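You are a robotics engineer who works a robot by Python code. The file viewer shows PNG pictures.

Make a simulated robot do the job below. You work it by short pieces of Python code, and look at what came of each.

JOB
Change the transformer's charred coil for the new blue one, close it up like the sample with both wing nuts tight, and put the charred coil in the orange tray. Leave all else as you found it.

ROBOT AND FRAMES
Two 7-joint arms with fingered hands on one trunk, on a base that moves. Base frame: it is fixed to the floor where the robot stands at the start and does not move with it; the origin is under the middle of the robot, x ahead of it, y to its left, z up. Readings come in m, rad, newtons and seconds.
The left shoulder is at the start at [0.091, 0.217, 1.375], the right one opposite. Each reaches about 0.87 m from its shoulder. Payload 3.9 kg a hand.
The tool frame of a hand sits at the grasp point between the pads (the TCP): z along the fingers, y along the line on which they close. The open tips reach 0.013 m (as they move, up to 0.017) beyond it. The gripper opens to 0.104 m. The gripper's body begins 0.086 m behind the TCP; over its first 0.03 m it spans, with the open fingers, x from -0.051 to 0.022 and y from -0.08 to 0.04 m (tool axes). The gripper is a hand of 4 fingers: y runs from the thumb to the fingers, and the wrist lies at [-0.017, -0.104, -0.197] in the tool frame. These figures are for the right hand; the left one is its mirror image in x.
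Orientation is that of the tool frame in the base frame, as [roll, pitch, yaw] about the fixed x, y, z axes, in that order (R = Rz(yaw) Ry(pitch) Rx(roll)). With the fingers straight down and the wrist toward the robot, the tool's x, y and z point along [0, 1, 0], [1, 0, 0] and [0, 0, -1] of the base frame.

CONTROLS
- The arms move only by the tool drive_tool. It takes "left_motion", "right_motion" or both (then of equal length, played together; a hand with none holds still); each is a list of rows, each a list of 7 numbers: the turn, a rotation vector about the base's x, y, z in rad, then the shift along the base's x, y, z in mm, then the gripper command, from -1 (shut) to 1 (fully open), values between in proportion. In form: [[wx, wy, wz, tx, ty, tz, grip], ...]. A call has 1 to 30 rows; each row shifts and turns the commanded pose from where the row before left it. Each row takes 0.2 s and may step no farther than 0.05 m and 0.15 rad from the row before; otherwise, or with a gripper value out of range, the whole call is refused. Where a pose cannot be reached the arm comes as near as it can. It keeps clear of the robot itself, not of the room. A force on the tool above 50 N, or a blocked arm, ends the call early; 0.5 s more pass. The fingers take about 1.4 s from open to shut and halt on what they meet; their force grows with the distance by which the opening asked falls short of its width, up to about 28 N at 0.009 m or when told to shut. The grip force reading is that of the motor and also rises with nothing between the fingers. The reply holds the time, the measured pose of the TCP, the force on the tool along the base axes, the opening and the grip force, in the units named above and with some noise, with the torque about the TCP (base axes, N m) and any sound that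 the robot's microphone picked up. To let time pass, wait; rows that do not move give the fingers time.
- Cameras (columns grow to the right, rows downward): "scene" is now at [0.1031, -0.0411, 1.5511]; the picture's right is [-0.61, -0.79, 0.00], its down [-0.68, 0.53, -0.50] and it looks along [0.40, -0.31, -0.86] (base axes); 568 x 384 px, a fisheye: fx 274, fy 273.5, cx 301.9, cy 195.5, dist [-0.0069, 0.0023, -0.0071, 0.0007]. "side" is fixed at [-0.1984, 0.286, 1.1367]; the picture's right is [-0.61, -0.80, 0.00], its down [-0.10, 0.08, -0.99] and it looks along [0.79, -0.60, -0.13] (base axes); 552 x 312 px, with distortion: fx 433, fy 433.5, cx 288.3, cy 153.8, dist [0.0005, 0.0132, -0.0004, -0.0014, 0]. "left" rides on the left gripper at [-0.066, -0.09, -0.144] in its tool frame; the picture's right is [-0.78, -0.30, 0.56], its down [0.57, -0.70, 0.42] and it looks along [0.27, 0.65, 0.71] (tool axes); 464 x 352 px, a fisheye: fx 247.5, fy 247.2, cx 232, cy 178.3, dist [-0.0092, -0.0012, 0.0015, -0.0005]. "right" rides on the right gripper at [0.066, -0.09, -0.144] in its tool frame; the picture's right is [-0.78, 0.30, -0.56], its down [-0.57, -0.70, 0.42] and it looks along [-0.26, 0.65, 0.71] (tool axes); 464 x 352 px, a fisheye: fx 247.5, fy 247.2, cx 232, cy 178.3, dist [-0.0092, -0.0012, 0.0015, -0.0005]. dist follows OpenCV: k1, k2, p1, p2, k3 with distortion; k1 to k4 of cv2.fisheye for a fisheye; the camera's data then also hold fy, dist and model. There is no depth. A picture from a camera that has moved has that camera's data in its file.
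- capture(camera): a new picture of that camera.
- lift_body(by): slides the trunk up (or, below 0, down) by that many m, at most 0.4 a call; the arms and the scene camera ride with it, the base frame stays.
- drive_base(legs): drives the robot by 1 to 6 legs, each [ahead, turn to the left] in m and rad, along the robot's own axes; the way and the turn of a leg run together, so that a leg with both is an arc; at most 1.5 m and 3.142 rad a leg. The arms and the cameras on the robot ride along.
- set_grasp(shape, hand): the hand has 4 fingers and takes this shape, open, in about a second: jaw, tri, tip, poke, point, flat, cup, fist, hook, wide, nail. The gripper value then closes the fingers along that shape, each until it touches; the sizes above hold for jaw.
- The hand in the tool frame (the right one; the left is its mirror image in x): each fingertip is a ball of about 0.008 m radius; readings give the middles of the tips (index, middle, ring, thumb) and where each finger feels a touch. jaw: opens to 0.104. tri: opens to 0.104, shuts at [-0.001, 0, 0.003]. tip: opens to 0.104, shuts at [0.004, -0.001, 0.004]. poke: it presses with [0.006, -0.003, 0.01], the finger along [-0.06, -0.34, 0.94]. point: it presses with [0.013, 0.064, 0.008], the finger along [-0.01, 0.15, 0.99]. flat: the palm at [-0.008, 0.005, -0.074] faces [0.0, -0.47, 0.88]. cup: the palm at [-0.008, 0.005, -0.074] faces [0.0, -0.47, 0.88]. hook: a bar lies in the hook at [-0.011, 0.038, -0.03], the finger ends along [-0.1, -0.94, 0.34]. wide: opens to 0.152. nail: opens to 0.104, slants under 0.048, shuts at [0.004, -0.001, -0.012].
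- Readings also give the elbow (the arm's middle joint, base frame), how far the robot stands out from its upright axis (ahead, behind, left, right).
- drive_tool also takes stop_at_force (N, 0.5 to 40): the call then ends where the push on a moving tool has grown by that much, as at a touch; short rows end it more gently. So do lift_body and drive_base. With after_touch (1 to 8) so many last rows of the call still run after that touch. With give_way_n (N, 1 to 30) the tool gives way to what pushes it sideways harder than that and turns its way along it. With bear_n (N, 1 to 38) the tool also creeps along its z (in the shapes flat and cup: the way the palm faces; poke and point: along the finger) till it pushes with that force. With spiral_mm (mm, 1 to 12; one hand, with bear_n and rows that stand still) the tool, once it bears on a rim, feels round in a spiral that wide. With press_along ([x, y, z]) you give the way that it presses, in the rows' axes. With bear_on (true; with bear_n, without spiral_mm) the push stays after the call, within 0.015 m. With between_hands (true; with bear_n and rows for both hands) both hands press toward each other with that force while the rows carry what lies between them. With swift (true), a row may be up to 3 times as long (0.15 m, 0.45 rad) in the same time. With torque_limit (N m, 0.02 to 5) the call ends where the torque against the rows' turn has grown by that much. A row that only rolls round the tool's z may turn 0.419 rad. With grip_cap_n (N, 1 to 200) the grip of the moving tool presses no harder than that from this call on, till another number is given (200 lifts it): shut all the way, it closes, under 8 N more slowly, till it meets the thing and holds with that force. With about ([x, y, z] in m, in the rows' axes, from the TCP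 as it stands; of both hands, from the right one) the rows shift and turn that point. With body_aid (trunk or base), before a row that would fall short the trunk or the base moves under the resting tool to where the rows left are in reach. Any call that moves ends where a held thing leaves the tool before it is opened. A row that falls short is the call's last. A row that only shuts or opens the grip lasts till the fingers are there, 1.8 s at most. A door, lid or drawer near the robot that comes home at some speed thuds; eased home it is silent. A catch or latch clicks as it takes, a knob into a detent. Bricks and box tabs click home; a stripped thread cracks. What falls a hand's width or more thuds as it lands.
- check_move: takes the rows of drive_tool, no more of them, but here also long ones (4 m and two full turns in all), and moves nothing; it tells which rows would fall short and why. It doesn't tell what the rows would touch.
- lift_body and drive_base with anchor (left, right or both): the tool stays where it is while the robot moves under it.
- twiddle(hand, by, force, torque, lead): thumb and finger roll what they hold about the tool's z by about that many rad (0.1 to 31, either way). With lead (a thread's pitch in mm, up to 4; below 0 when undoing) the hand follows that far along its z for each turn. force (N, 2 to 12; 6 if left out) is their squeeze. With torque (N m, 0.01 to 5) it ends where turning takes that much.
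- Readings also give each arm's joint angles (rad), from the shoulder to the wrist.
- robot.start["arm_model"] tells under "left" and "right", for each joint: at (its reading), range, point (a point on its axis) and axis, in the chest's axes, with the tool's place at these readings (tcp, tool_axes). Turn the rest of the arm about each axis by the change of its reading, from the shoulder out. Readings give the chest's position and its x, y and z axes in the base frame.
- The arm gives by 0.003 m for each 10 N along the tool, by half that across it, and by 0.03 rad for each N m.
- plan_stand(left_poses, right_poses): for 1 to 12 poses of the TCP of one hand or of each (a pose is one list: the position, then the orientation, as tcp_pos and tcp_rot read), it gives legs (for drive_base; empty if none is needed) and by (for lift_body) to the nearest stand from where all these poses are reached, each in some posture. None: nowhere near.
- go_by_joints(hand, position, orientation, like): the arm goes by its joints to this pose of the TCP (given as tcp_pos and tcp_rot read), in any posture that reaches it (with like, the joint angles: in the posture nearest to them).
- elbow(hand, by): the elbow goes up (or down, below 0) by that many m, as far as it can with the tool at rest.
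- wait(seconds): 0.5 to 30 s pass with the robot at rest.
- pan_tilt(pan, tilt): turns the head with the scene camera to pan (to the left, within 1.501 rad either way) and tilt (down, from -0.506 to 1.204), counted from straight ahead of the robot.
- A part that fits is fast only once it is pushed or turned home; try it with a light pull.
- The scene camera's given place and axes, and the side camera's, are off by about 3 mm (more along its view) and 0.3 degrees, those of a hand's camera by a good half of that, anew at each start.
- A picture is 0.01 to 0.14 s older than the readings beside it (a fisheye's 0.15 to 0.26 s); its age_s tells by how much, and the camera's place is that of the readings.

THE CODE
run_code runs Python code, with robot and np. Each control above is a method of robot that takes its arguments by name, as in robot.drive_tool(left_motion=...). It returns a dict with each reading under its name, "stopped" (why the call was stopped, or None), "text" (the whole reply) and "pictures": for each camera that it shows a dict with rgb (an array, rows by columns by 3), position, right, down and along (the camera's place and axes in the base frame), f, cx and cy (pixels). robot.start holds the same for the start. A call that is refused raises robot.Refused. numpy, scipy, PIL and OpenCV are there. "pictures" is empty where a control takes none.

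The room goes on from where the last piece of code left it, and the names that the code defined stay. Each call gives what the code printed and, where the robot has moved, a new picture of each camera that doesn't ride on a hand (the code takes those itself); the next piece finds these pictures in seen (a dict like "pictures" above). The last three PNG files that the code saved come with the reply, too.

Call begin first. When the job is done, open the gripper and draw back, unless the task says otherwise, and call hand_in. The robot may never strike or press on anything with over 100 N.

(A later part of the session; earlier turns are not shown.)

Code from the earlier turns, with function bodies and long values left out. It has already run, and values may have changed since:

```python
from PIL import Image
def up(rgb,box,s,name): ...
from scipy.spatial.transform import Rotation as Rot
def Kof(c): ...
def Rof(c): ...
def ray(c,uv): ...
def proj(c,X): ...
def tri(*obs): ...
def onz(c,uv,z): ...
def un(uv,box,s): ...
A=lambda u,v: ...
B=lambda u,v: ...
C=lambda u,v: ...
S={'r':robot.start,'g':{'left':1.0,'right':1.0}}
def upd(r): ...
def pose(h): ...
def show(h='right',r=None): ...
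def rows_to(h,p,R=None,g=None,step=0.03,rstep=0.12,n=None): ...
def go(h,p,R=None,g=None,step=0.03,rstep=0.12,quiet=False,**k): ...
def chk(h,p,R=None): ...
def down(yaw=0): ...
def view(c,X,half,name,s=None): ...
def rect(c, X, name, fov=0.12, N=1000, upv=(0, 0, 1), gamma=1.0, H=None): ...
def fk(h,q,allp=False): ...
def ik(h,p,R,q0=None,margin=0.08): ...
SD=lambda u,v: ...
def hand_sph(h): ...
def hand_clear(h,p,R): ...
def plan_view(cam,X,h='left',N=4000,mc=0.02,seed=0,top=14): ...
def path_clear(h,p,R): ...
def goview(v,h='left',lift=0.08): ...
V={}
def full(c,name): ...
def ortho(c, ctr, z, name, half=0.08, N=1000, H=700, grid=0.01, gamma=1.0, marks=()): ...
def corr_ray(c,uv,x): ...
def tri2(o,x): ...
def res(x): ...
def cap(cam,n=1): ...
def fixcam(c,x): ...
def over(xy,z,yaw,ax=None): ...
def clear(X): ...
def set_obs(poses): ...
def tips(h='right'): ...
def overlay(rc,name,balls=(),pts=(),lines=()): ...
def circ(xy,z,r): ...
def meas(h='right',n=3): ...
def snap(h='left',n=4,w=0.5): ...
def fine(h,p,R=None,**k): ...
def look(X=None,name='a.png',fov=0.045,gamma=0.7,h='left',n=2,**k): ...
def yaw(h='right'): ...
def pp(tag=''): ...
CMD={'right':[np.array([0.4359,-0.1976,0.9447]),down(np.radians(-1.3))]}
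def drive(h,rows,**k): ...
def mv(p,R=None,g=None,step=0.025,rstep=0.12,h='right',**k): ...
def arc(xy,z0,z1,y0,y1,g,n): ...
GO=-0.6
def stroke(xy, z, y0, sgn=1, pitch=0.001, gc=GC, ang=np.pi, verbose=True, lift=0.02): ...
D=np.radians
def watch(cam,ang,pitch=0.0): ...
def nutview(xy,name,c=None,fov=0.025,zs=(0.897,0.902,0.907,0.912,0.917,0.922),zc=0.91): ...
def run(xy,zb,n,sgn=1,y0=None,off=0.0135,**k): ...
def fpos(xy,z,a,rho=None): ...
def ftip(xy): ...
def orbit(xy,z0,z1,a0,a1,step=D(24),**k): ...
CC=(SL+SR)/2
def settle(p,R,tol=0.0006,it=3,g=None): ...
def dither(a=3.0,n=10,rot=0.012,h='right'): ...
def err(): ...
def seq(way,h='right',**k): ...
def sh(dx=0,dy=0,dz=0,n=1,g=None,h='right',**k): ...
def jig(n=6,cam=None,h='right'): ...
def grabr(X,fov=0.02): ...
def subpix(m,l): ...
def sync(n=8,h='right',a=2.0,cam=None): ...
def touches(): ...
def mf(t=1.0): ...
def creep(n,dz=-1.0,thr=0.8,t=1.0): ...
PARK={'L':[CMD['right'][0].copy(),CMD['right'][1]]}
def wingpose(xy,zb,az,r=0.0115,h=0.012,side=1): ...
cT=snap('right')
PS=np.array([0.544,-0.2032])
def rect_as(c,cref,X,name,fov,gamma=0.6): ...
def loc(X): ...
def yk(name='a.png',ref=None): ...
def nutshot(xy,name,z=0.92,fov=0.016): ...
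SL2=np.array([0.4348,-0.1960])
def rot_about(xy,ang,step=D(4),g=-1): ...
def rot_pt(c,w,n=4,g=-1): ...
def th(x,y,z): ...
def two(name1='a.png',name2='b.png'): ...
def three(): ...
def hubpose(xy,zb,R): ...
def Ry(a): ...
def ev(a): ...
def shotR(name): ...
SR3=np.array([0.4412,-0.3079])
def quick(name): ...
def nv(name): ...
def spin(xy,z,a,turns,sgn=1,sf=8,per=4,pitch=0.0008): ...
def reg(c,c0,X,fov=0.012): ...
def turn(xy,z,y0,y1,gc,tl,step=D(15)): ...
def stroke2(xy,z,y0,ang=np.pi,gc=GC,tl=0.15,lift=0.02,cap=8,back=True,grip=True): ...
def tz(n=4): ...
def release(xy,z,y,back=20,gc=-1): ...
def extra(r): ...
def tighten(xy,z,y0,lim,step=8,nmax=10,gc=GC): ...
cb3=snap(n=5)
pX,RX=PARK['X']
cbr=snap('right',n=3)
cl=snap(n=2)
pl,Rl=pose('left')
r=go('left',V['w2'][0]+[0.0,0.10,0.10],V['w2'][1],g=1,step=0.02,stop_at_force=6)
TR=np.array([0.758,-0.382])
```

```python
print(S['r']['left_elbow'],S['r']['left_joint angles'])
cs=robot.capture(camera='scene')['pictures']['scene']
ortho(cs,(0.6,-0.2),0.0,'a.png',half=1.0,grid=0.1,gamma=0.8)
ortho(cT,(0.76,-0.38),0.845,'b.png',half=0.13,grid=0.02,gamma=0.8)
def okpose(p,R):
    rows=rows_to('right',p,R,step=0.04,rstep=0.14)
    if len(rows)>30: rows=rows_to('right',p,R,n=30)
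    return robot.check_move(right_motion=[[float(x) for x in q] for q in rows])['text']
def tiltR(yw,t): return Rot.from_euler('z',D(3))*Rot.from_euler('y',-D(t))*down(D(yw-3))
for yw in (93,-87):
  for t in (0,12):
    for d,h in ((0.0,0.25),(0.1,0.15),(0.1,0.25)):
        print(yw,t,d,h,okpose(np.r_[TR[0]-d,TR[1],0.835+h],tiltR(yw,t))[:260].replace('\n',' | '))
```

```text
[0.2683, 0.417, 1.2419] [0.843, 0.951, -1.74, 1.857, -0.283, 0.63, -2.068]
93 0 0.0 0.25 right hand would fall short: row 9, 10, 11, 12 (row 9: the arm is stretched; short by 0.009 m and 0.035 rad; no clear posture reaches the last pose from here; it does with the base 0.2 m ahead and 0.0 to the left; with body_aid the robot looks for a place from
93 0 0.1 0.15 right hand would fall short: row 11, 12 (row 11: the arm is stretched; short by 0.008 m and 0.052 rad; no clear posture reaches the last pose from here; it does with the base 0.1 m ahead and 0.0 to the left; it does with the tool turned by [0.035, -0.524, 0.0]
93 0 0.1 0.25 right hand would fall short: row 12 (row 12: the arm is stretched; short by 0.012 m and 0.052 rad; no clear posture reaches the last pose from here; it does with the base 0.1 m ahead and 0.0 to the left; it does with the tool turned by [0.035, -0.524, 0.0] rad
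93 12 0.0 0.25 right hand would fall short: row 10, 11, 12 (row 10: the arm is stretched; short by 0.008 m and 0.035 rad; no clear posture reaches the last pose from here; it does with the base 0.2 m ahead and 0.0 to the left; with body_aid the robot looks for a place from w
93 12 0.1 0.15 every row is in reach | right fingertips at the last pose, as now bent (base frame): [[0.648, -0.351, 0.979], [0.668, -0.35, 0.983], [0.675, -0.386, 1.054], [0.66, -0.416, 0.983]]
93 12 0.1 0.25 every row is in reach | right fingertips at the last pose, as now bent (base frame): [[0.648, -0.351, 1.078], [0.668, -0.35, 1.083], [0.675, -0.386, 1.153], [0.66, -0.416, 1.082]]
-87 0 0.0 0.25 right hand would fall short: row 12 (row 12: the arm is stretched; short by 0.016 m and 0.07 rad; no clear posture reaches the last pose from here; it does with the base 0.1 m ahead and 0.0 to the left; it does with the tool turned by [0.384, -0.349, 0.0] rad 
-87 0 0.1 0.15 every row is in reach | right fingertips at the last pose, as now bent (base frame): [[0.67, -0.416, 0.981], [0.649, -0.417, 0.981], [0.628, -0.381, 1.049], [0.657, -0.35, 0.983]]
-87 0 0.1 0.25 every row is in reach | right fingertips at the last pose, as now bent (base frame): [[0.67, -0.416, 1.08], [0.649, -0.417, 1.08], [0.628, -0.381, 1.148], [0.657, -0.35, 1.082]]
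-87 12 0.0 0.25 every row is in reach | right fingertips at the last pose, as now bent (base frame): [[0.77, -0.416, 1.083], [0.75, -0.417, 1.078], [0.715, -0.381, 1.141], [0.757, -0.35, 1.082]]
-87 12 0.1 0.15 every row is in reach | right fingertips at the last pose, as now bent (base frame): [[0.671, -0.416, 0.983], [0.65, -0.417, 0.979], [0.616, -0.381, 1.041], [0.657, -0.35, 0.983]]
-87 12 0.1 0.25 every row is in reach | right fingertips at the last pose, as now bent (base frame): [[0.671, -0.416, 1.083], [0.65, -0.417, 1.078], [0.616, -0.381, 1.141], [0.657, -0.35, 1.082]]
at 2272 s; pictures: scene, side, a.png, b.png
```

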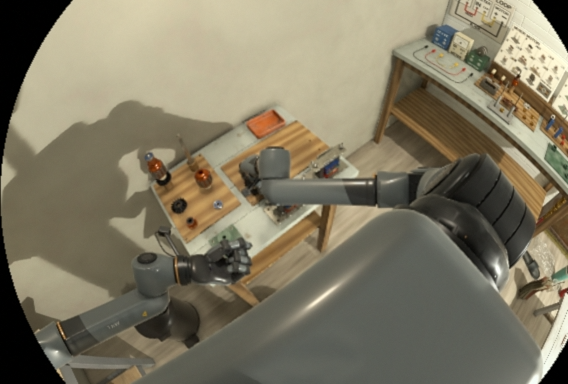

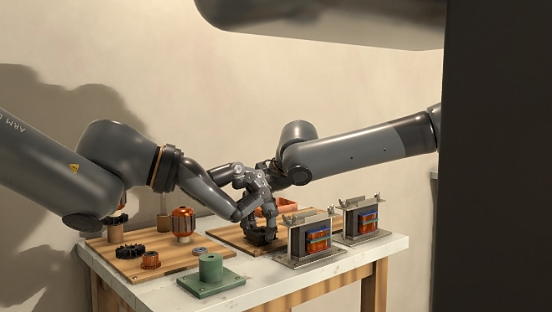

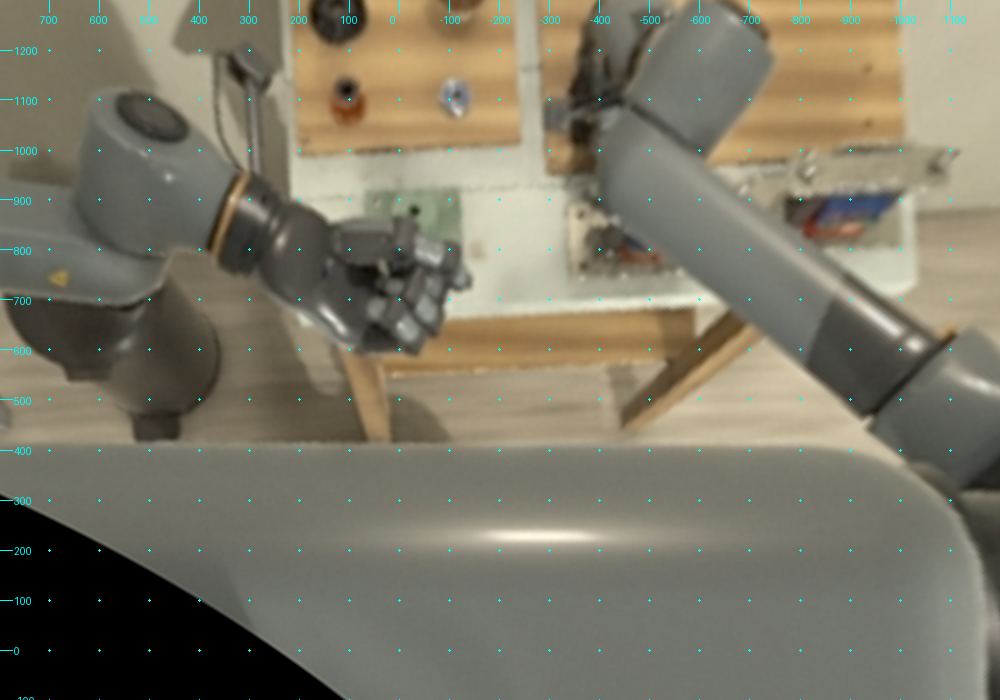

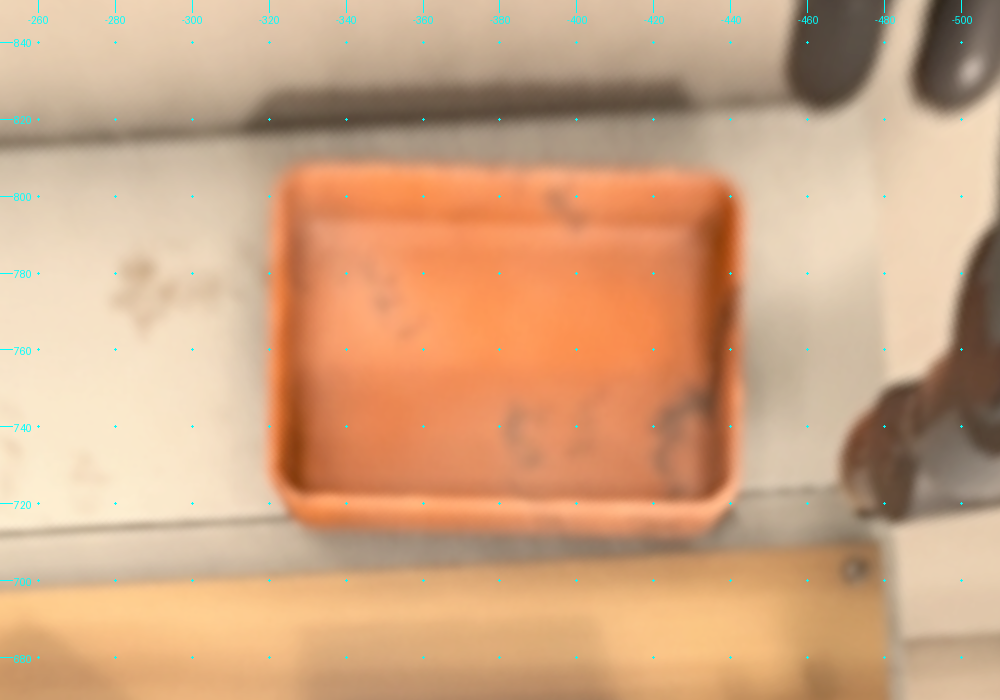

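```python
TR=np.array([0.760,-0.382])
for yw,t in ((80,0),(80,5),(75,5),(85,8),(90,8)):
    for d,h in ((0.09,0.2),(0.09,0.26),(0.11,0.22)):
        print(yw,t,d,h,okpose(np.r_[TR[0]-d,TR[1],0.835+h],tiltR(yw,t))[:110].replace('\n',' | '))
Rp=Rot.from_euler('xyz',[-3.14,0,1.57])
chk('left',[0.30,0.30,1.22],Rp)
print(S['r']['stands out'],S['r']['left_elbow'])
```

```text
80 0 0.09 0.2 right hand would fall short: row 10 (row 10: the arm is stretched; short by 0.01 m and 0.052 rad; the last pos
80 0 0.09 0.26 every row is in reach | right fingertips at the last pose, as now bent (base frame): [[0.666, -0.349, 1.091], [0
80 0 0.11 0.22 every row is in reach | right fingertips at the last pose, as now bent (base frame): [[0.646, -0.349, 1.051], [0
80 5 0.09 0.2 every row is in reach | right fingertips at the last pose, as now bent (base frame): [[0.667, -0.349, 1.03], [0.
80 5 0.09 0.26 every row is in reach | right fingertips at the last pose, as now bent (base frame): [[0.667, -0.349, 1.09], [0.
80 5 0.11 0.22 every row is in reach | right fingertips at the last pose, as now bent (base frame): [[0.647, -0.349, 1.05], [0.
75 5 0.09 0.2 every row is in reach | right fingertips at the last pose, as now bent (base frame): [[0.67, -0.349, 1.03], [0.6
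75 5 0.09 0.26 every row is in reach | right fingertips at the last pose, as now bent (base frame): [[0.67, -0.349, 1.091], [0.
75 5 0.11 0.22 every row is in reach | right fingertips at the last pose, as now bent (base frame): [[0.65, -0.349, 1.05], [0.6
85 8 0.09 0.2 every row is in reach | right fingertips at the last pose, as now bent (base frame): [[0.664, -0.349, 1.029], [0
85 8 0.09 0.26 every row is in reach | right fingertips at the last pose, as now bent (base frame): [[0.664, -0.349, 1.09], [0.
85 8 0.11 0.22 every row is in reach | right fingertips at the last pose, as now bent (base frame): [[0.644, -0.349, 1.049], [0
90 8 0.09 0.2 every row is in reach | right fingertips at the last pose, as now bent (base frame): [[0.662, -0.349, 1.029], [0
90 8 0.09 0.26 every row is in reach | right fingertips at the last pose, as now bent (base frame): [[0.662, -0.349, 1.09], [0.
90 8 0.11 0.22 every row is in reach | right fingertips at the last pose, as now bent (base frame): [[0.641, -0.349, 1.049], [0
left hand would fall short: row 15, 16, 17 (row 15: joint 1, 4 at its end (1 is at the shoulder); short by 0.006 m and 0.035 rad; the last pose is in reach with the trunk moved by -0.1 m; with body_aid the robot looks for a place from which the rows are in reach)
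left fingertips at the last pose, as now bent (base frame): [[0.294, 0.29, 1.275], [0.292, 0.309, 1.275], [0.289, 0.328, 1.28], [0.314, 0.277, 1.237]]
[0.613, 0.235, 0.493, 0.477] [0.2683, 0.417, 1.2419]
at 2272 s; pictures: scene, side
```

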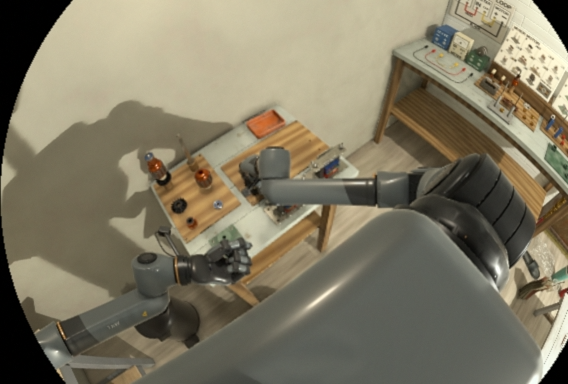

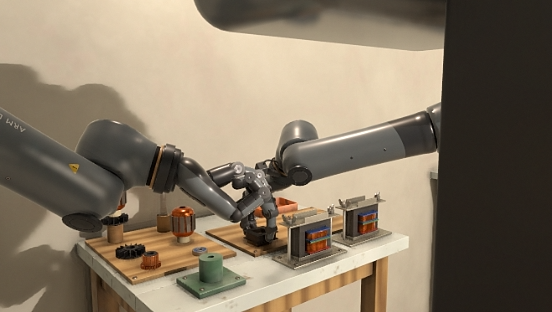

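```python
tgt=None
for p_ in ([0.36,0.30,1.10],[0.36,0.34,1.08],[0.40,0.30,1.10],[0.33,0.38,1.05]):
    rows=rows_to('left',p_,Rp,step=0.03,rstep=0.1)
    t=robot.check_move(left_motion=[[float(x) for x in q] for q in rows])['text']; print(p_,len(rows),t[:120])
    if tgt is None and t.startswith('every'): tgt=p_
if tgt:
    r=go('left',tgt,Rp,g=1,step=0.03,rstep=0.1,stop_at_force=8); print(r['stopped'],S['r']['left_elbow'],S['r']['stands out'])
    upd(robot.set_grasp(shape='jaw',hand='left'))
pp()
```

```text
[0.36, 0.3, 1.1] 23 every row is in reach
left fingertips at the last pose, as now bent (base frame): [[0.353, 0.289, 1.154], [0.351, 0.308,
[0.36, 0.34, 1.08] 23 every row is in reach
left fingertips at the last pose, as now bent (base frame): [[0.353, 0.331, 1.136], [0.351, 0.35, 
[0.4, 0.3, 1.1] 23 every row is in reach
left fingertips at the last pose, as now bent (base frame): [[0.394, 0.289, 1.154], [0.392, 0.308,
[0.33, 0.38, 1.05] 23 every row is in reach
left fingertips at the last pose, as now bent (base frame): [[0.323, 0.37, 1.106], [0.321, 0.389, 
t 2287.5 stop None pos [0.3598 0.299  1.097 ] rot [-3.133 -0.004  1.568] F [-0.7, 0.1, 0.4] T [0.05, 0.0, -0.01] gap 0.0001 gf 0.0
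   > right_touch: [[0.0103, 0.0273, 0.0047], [-0.0111, 0.0271, 0.0047], -, [0.0012, -0.0268, 0.003]]
   > left joints allow a turn about the tool's z of: [0.175, 0.0]
None [-0.0457, 0.4707, 1.3487] [0.613, 0.235, 0.541, 0.478]
 [ 544.  -201.2  852.2] yaw 3.0 tilt [2. 2.] F [-0.6  1.  -0.8] Tz -0.02 gap 0.0485 gf 9.4 chest z 1.354
at 2288 s; pictures: scene, side
```

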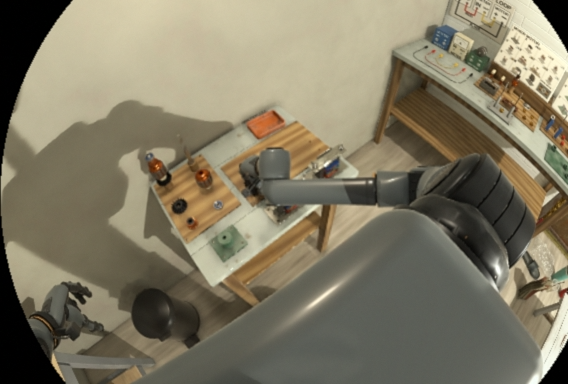

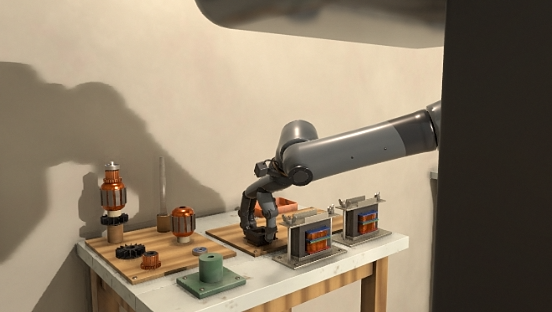

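```python
f0=mf(1.0)
p0,R0=CMD['right']
r=mv(p0+[0,0,0.02],R0,-1,step=0.003,stop_at_force=6); print(r['stopped'],(mf(1.0)-f0).round(2)); pp()
if not r['stopped']:
    mv(p0+[0,0,0.07],R0,-1,step=0.008)
    r=mv([0.575,-0.33,0.935],down(D(80)),-1,step=0.01,rstep=0.07); pp(r['stopped']); print(S['r']['right_fingertips'],touches(),S['r']['right_elbow'])
    cbr=snap('right',n=1); full(cbr,'a.png')
```

```text
None [-0.08 -0.17 -1.72]
 [ 545.4 -201.9  870. ] yaw 3.0 tilt [2. 2.] F [-0.7  0.7 -0.7] Tz -0.01 gap 0.0484 gf 8.7 chest z 1.354
None [ 576.1 -331.5  934.3] yaw 79.8 tilt [-2.  2.] F [ 0.6  0.3 -0.2] Tz 0.02 gap 0.049 gf 8.7 chest z 1.3512
[[0.01, 0.0312, 0.0045], [-0.0118, 0.0321, 0.0044], [-0.0304, -0.0037, -0.0638], [-0.0002, -0.0339, 0.0034]] [array([0.01  , 0.0271, 0.0035]), array([-0.0104,  0.0272,  0.004 ]), None, array([-0.0005, -0.027 ,  0.0023])] [0.2417, -0.4368, 1.2504]
at 2300 s; pictures: scene, side, a.png
```

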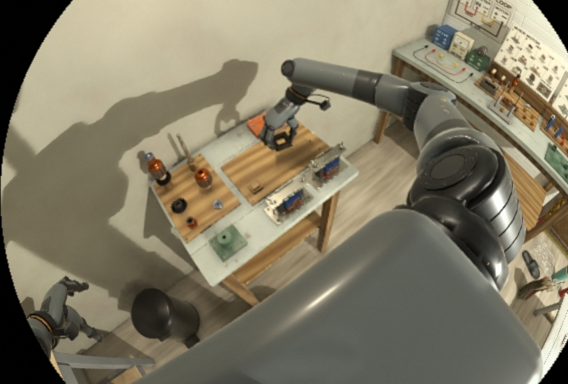

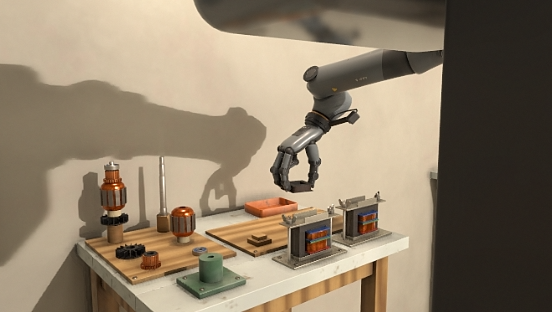

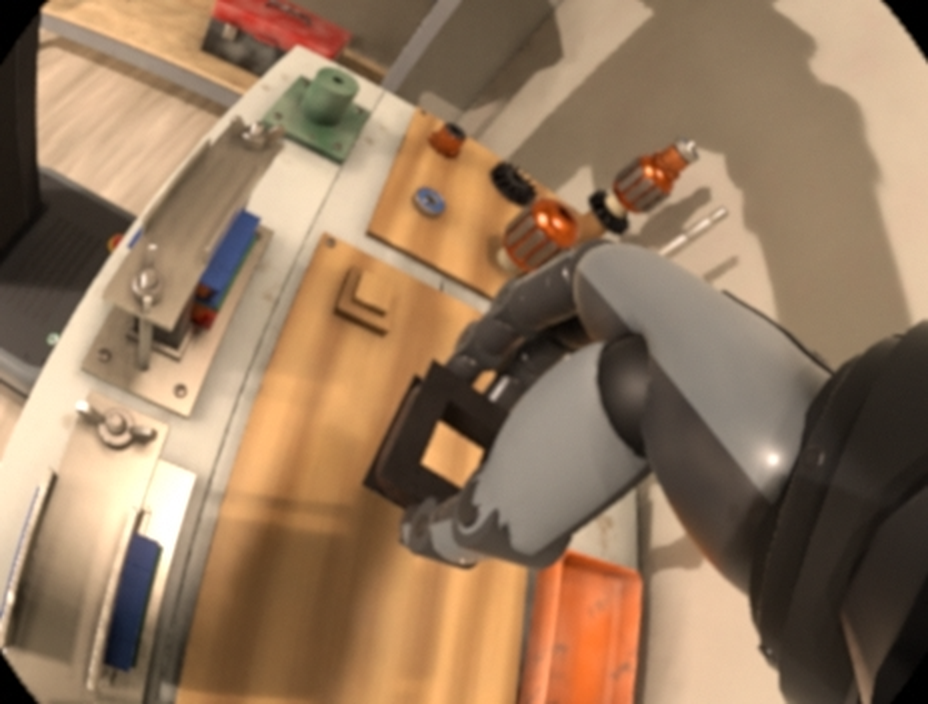

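```python
r=upd(robot.drive_base(legs=[[0.11,0.0]])); print(r['stopped'],r['robot x, y, heading'],extra(r)); pp()
if not r['stopped']:
    r=upd(robot.lift_body(by=-0.22,anchor='right')); print(r['stopped'],extra(r)); pp(); print(r['right_elbow'],r['left_tcp_pos'],r['left_elbow'],touches())
meas(); CMD['right']=list(pose('right'))
cbr=snap('right',n=2); ortho(cbr,(0.74,-0.37),0.845,'a.png',half=0.13,grid=0.02,gamma=0.8,marks=[TR])
```

```text
None [0.1119, 0.0014, 0.001] []
 [ 685.5 -329.7  934.3] yaw 79.8 tilt [-2.  2.] F [ 0.4  0.1 -2.2] Tz -0.02 gap 0.0485 gf 8.6 chest z 1.3498
None []
 [ 685.1 -329.9  935.6] yaw 79.8 tilt [-2.  2.] F [ 0.5  0.2 -1.4] Tz 0.0 gap 0.049 gf 8.9 chest z 1.131
[0.3319, -0.4771, 1.1229] [0.469, 0.2991, 0.877] [0.0615, 0.4703, 1.1242] [array([0.01  , 0.0272, 0.0031]), array([-0.0106,  0.027 ,  0.0041]), None, array([ 0.0012, -0.028 ,  0.0025])]
at 2308 s; pictures: scene, side, a.png
```

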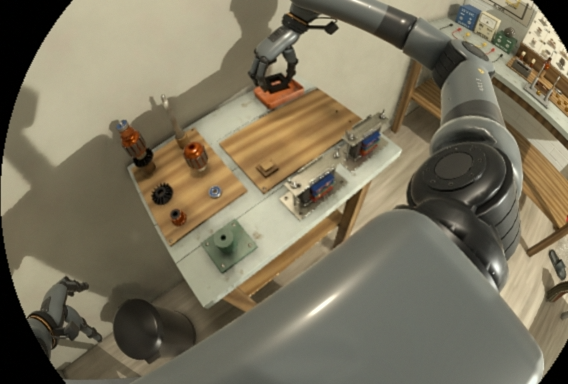

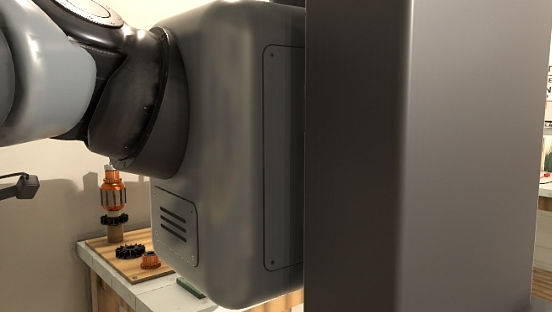

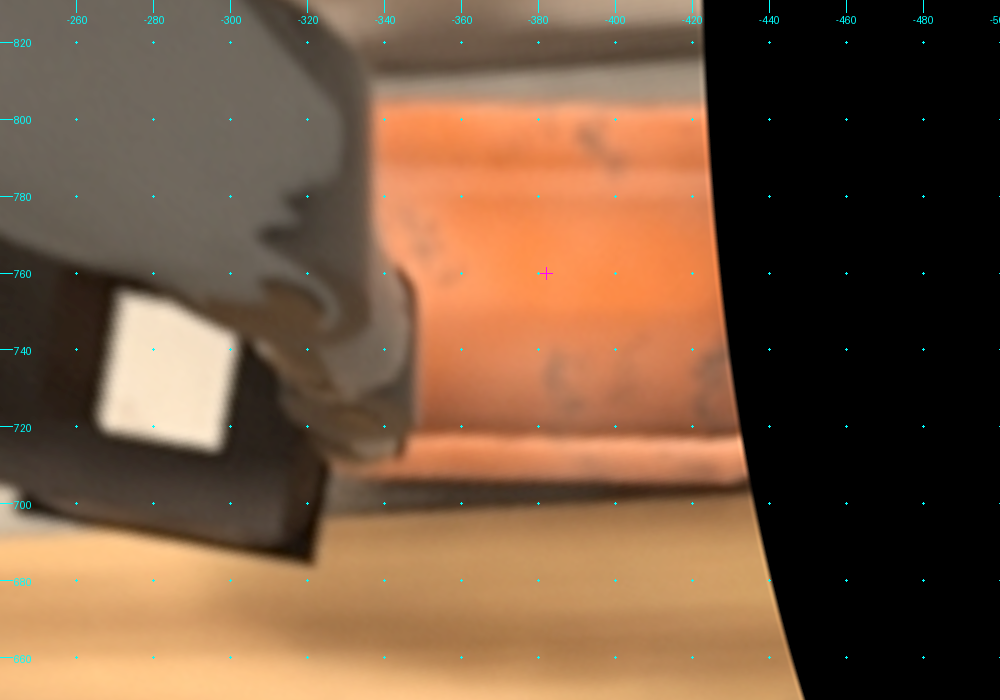

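```python
Rt=tiltR(82,2)
chk('right',np.r_[TR,0.835],Rt)
r=mv(np.r_[0.72,-0.365,0.91],Rt,-1,step=0.01,stop_at_force=5); pp(r['stopped'])
r=mv(np.r_[TR,0.875],Rt,-1,step=0.008,stop_at_force=4); pp(r['stopped']); print(S['r']['right_elbow'],extra(r))
cbr=snap('right',n=2); ortho(cbr,(0.75,-0.38),0.845,'a.png',half=0.11,grid=0.02,gamma=0.8,marks=[TR])
cs=robot.capture(camera='scene')['pictures']['scene']; rect(cs,np.r_[TR,0.93],'b.png',0.22,gamma=0.8)
```

```text
every row is in reach
right fingertips at the last pose, as now bent (base frame): [[0.755, -0.349, 0.83], [0.776, -0.352, 0.831], [0.787, -0.391, 0.899], [0.756, -0.415, 0.831]]
None [ 719.4 -364.1  909. ] yaw 81.9 tilt [31. -1.] F [ 0.4 -1.1 -1.7] Tz 0.01 gap 0.0485 gf 9.4 chest z 1.1312
None [ 760.4 -383.1  874.2] yaw 81.9 tilt [32.  0.] F [ 0.   0.5 -1.7] Tz 0.02 gap 0.0485 gf 9.1 chest z 1.1312
[0.4119, -0.4119, 1.0938] ["right joints allow a turn about the tool's z of: [4.014, -0.175]"]
at 2315 s; pictures: scene, side, a.png, b.png
```

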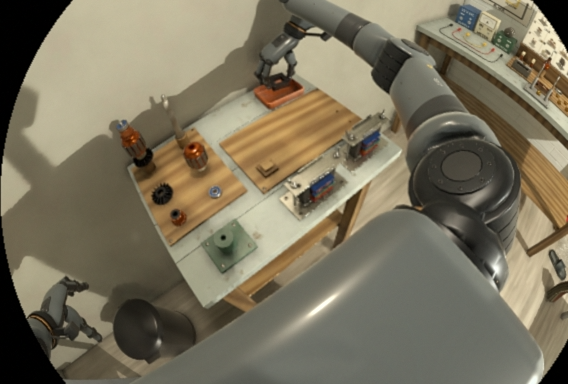

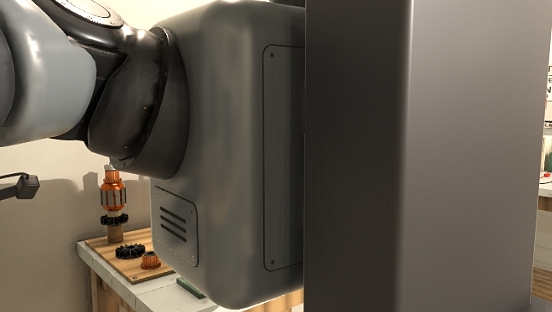

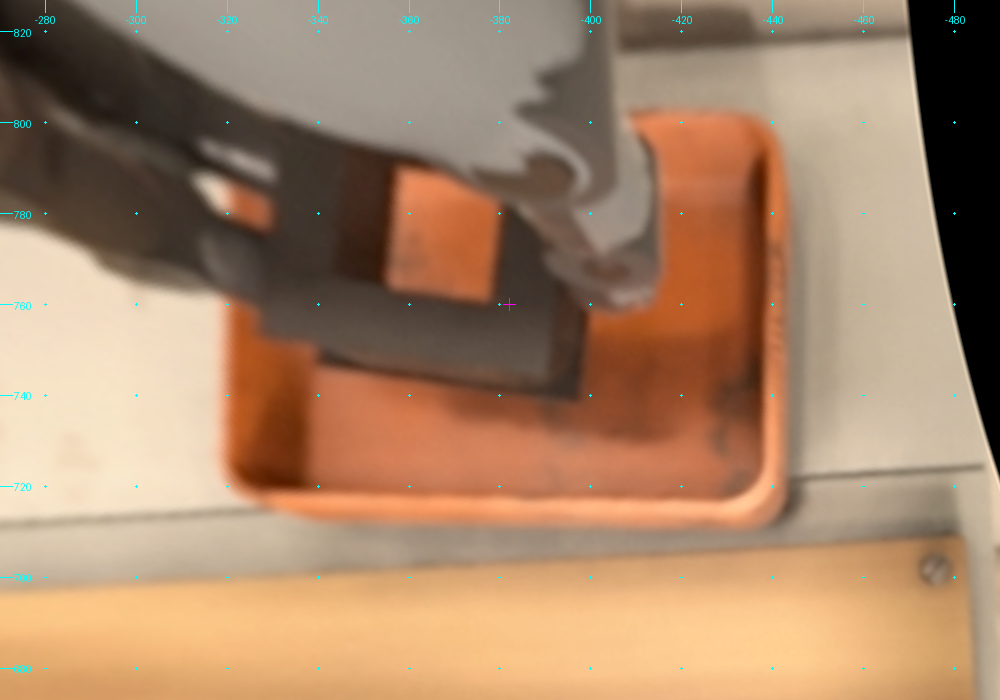

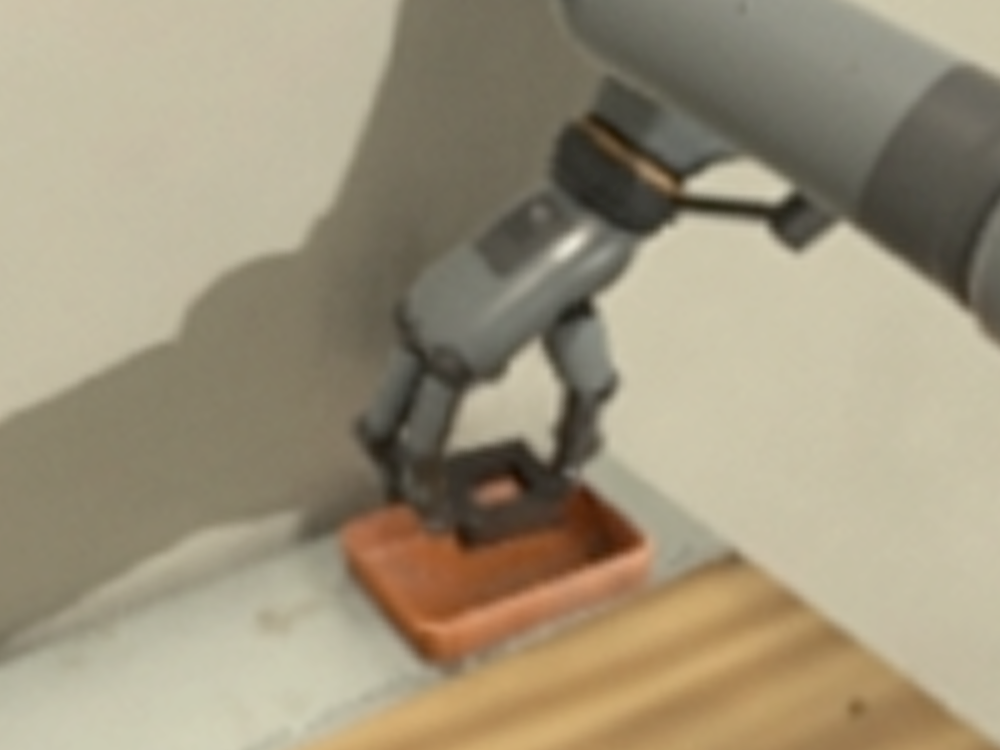

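```python
TR2=np.array([0.7595,-0.386])
mv(np.r_[TR2,0.868],Rt,-1,step=0.005)
r=mv(np.r_[TR2,0.843],Rt,-1,step=0.003,stop_at_force=2.5); pp(r['stopped']); print(touches())
if not r['stopped']:
    ok=creep(12,-1.0,1.0,t=0.6); print(ok)
pp(); print(touches(),S['r']['right_fingertips'])
cbr=snap('right',n=2); ortho(cbr,(0.75,-0.38),0.84,'a.png',half=0.11,grid=0.02,gamma=0.8,marks=[TR])
cs=robot.capture(camera='scene')['pictures']['scene']; rect(cs,np.r_[TR,0.87],'b.png',0.14,gamma=0.8)
```

```text
None [ 759.8 -385.4  841.8] yaw 81.8 tilt [31. -2.] F [ 0.2  0.2 -1.2] Tz 0.01 gap 0.0485 gf 9.3 chest z 1.1312
[array([0.0093, 0.0265, 0.0043]), array([-0.0103,  0.027 ,  0.0037]), None, array([ 0.0005, -0.0273,  0.003 ])]
  cmd z 842.0 meas 841.0 [-0.24  0.01  0.09]
  cmd z 841.0 meas 839.8 [-0.31  0.01  0.07]
  cmd z 840.0 meas 839.7 [-0.24  0.26  0.26]
  cmd z 839.0 meas 839.2 [0.24 0.12 1.05]
True
 [ 758.5 -386.2  839.2] yaw 81.8 tilt [31. -4.] F [-0.4  0.2 -0.5] Tz -0.03 gap 0.0485 gf 8.6 chest z 1.1312
[array([0.0091, 0.0273, 0.0045]), array([-0.0108,  0.0262,  0.0035]), None, array([ 0.    , -0.0273,  0.0026])] [[0.0106, 0.0327, 0.0044], [-0.0111, 0.0332, 0.0038], [-0.0304, -0.0037, -0.0638], [-0.0002, -0.0328, 0.0034]]
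at 2325 s; pictures: scene, side, a.png, b.png
```

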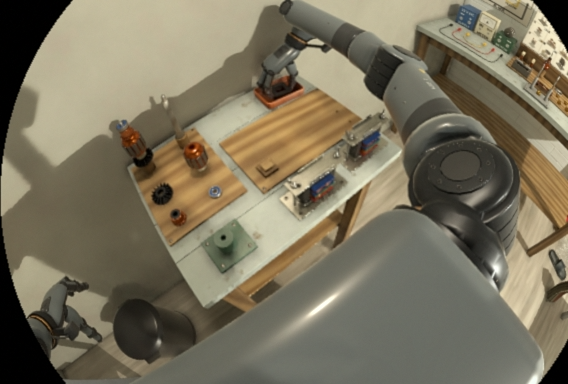

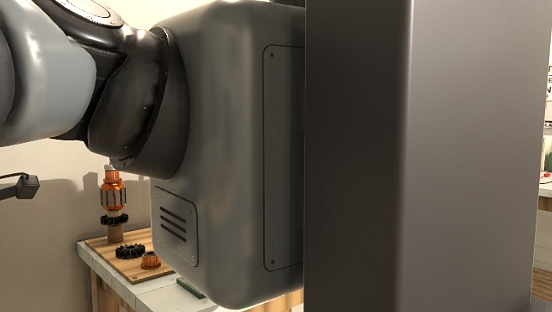

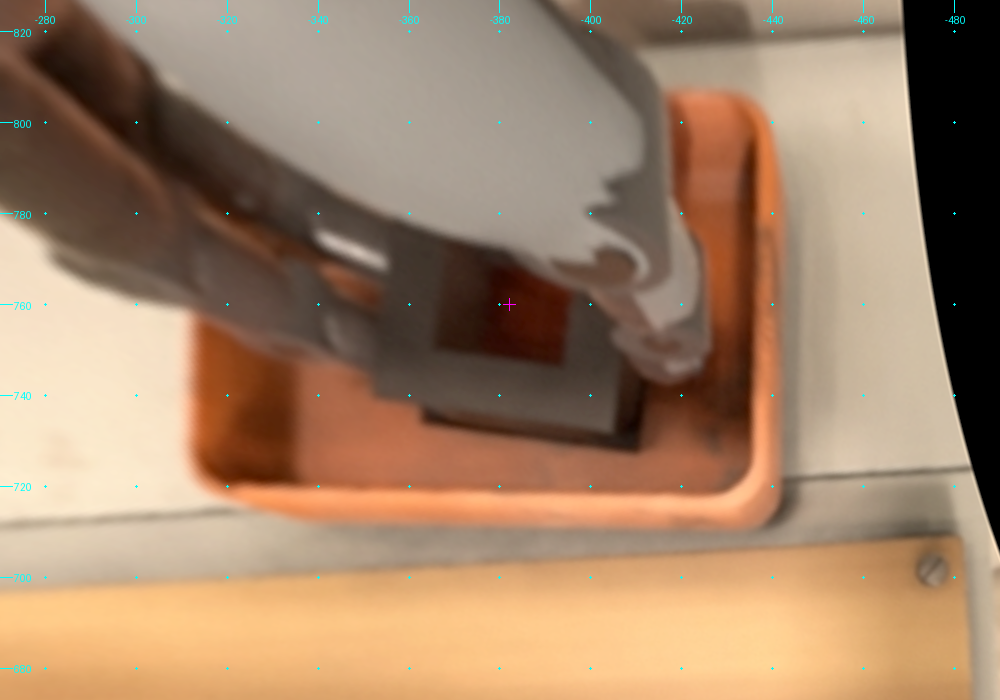

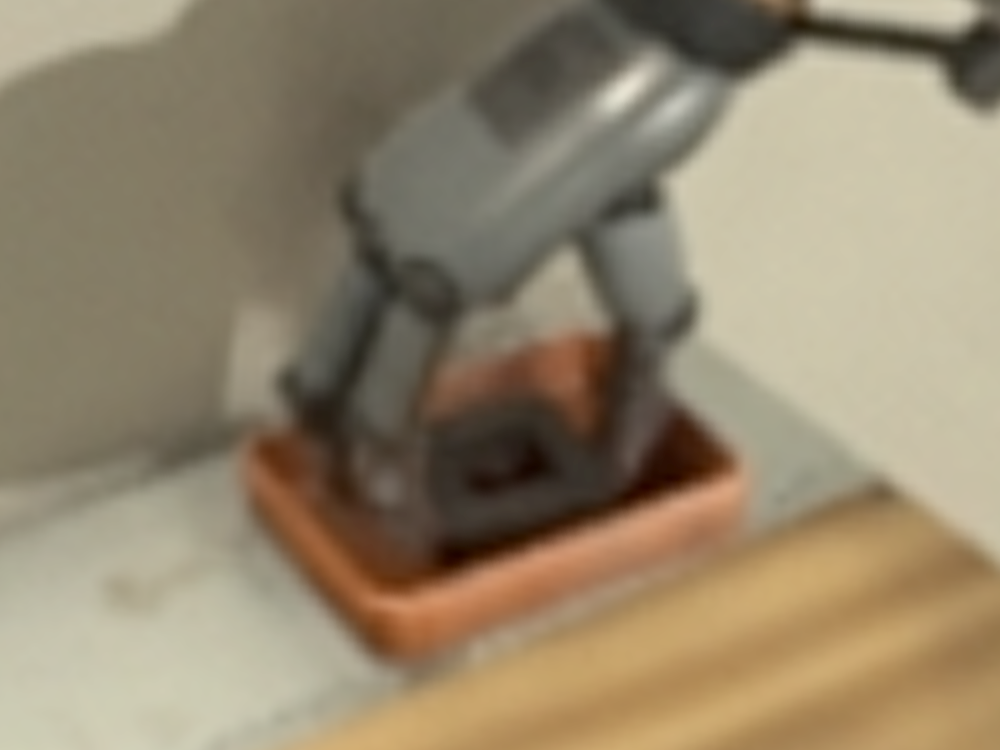

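```python
sh(dz=-0.7); print(mf(0.6))
r=seq([(None,None,0.1,3)]); pp(); print(touches(),extra(r))
r=sh(dz=40,n=10,stop_at_force=3); pp(r['stopped']); print(touches())
if not r['stopped']:
    r=mv([0.70,-0.38,0.96],tiltR(60,0),0.1,step=0.015,rstep=0.08,stop_at_force=6); pp(r['stopped'])
    r=mv([0.68,-0.42,0.99],down(D(3)),0.1,step=0.015,rstep=0.1); pp(r['stopped'])
cbr=snap('right',n=2); ortho(cbr,(0.75,-0.38),0.842,'a.png',half=0.11,grid=0.02,gamma=0.8,marks=[TR])
cs=robot.capture(camera='scene')['pictures']['scene']; rect(cs,np.r_[TR,0.85],'b.png',0.14,gamma=0.8)
```

```text
[ 0.14  0.37 -0.17]
 [ 758.6 -387.7  837.7] yaw 81.8 tilt [33. -4.] F [0.5 0.1 0.4] Tz 0.04 gap 0.0585 gf 0.0 chest z 1.1312
[None, None, None, None] ["right joints allow a turn about the tool's z of: [3.84, 0.0]"]
None [ 759.7 -386.5  877. ] yaw 81.8 tilt [33. -4.] F [-0.3  0.6  0.3] Tz -0.01 gap 0.0585 gf 0.1 chest z 1.1312
[None, None, None, None]
None [ 700.  -379.3  960.7] yaw 60.1 tilt [ 2. -3.] F [ 0.4 -0.2 -0.5] Tz -0.02 gap 0.0585 gf 0.1 chest z 1.131
None [ 680.6 -420.9  988.2] yaw 2.9 tilt [-2. -0.] F [-0.2  0.1  0. ] Tz 0.01 gap 0.0585 gf 0.1 chest z 1.131
at 2339 s; pictures: scene, side, a.png, b.png
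```

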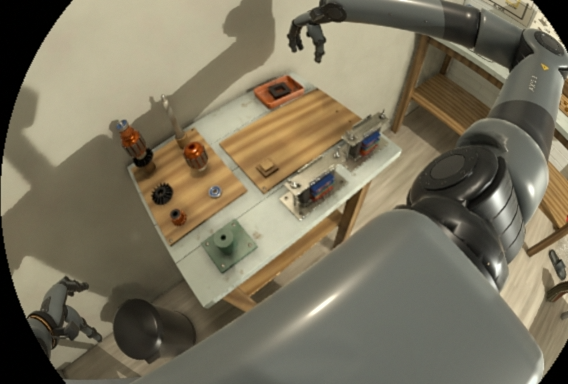

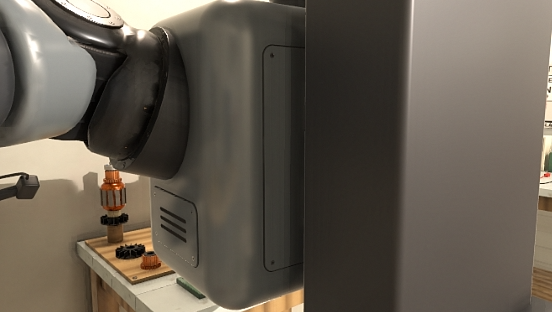

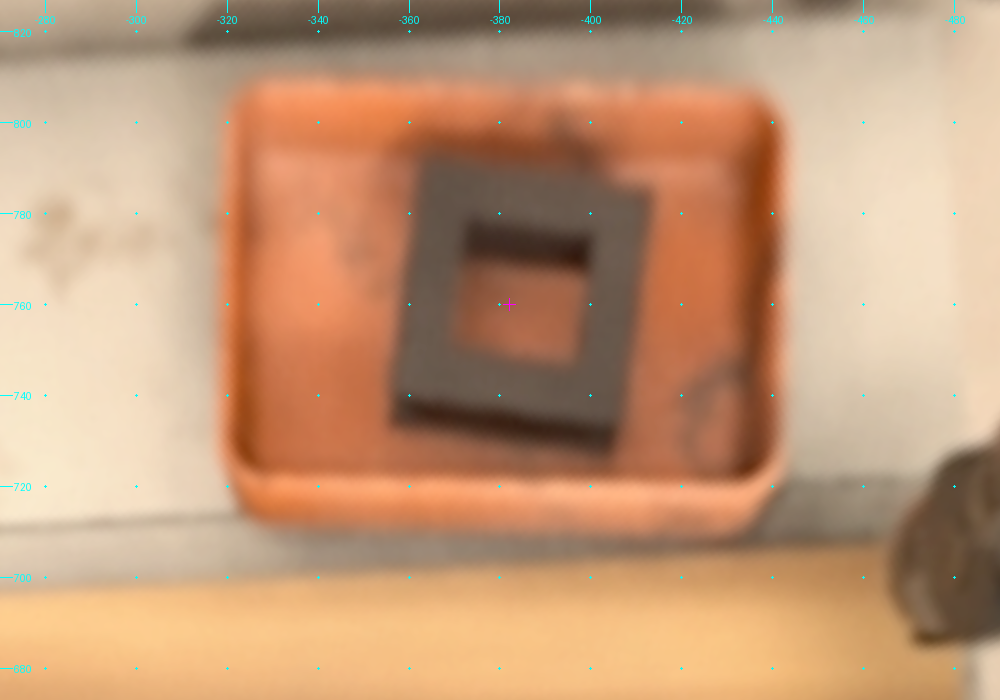

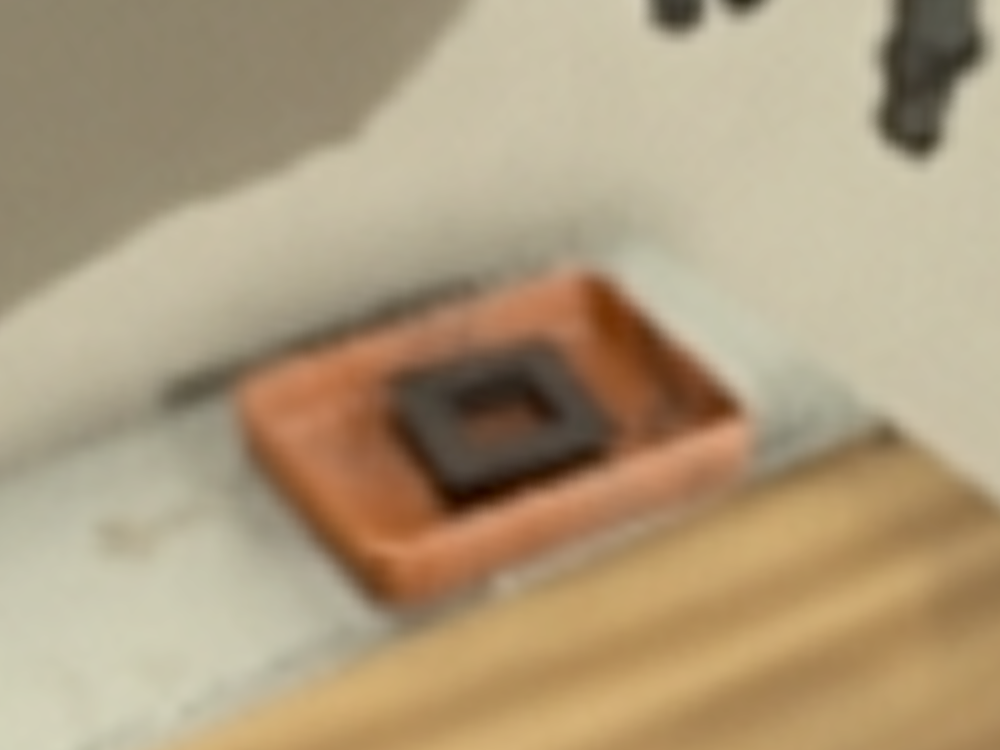

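```python
r=upd(robot.lift_body(by=0.22)); print(r['stopped'])
r=upd(robot.drive_base(legs=[[-0.11,0.0]])); print(r['stopped'],r['robot x, y, heading'])
upd(robot.set_grasp(shape='jaw',hand='right')); S['g']['right']=1
meas(); CMD['right']=list(pose('right'))
chk('right',[0.30,-0.50,1.10],down(0))
r=mv([0.30,-0.50,1.10],down(0),1,step=0.025); pp(r['stopped'])
sd=robot.capture(camera='side')['pictures']['side']; s0=robot.start['pictures']['side']
a=np.vstack([s0['rgb'][130:,60:430],sd['rgb'][130:,60:430]])
Image.fromarray(a).resize((a.shape[1]*3,a.shape[0]*3),Image.LANCZOS).save('a.png')
chk('left',V['front'][0]+[-0.02,-0.06,0.03],V['front'][1])
```

```text
None
None [-0.0007, -0.0012, -0.0]
every row is in reach
right fingertips at the last pose, as now bent (base frame): [[0.357, -0.488, 1.097], [0.359, -0.511, 1.096], [0.359, -0.535, 1.1], [0.239, -0.5, 1.099]]
None [ 299.6 -499.8 1100. ] yaw 0.2 tilt [ 4. -1.] F [-0.6  0.   0.3] Tz 0.0 gap 0.0964 gf 0.0 chest z 1.3482
left hand would fall short: row 1, 2, 3, 4, 5, 6, 7, 8, 9, 10, 11, 12, 13, 14, 15 (row 1: joint 2, 4 at its end (1 is at the shoulder); short by 0.038 m and 0.087 rad; no clear posture reaches the last pose from here; it does with the base -0.1 m ahead and 0.0 to the left and the trunk moved by -0.15; it does with the tool turned by [-0.209, 0.035, -0.471] rad about the base axes; with body_aid the robot looks for a place from which the rows are in reach)
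left fingertips at the last pose, as now bent (base frame): [[0.454, -0.316, 1.021], [0.458, -0.306, 1.042], [0.456, -0.293, 1.062], [0.391, -0.231, 0.976]]
at 2351 s; pictures: scene, side, a.png
```

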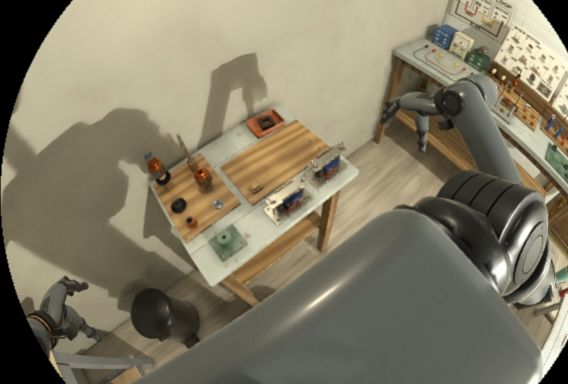

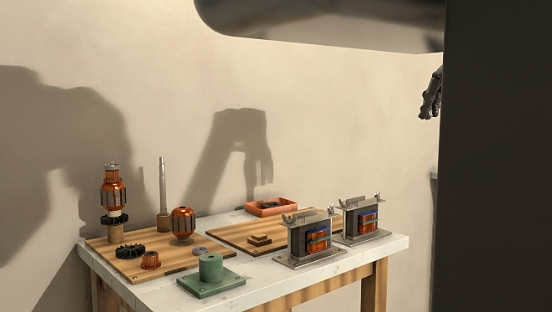

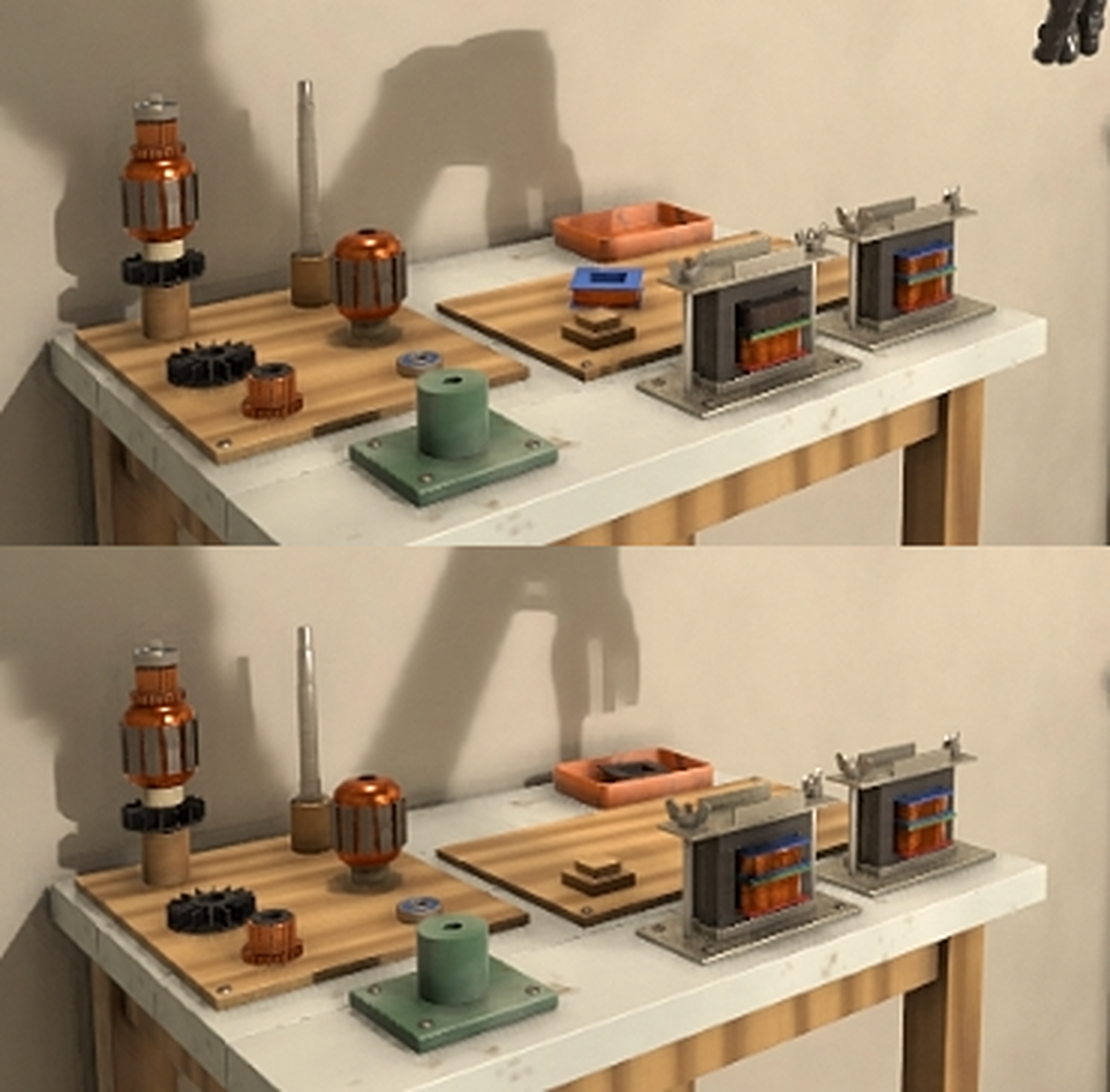

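Request:
hand_in()

```text
Handed in.
```

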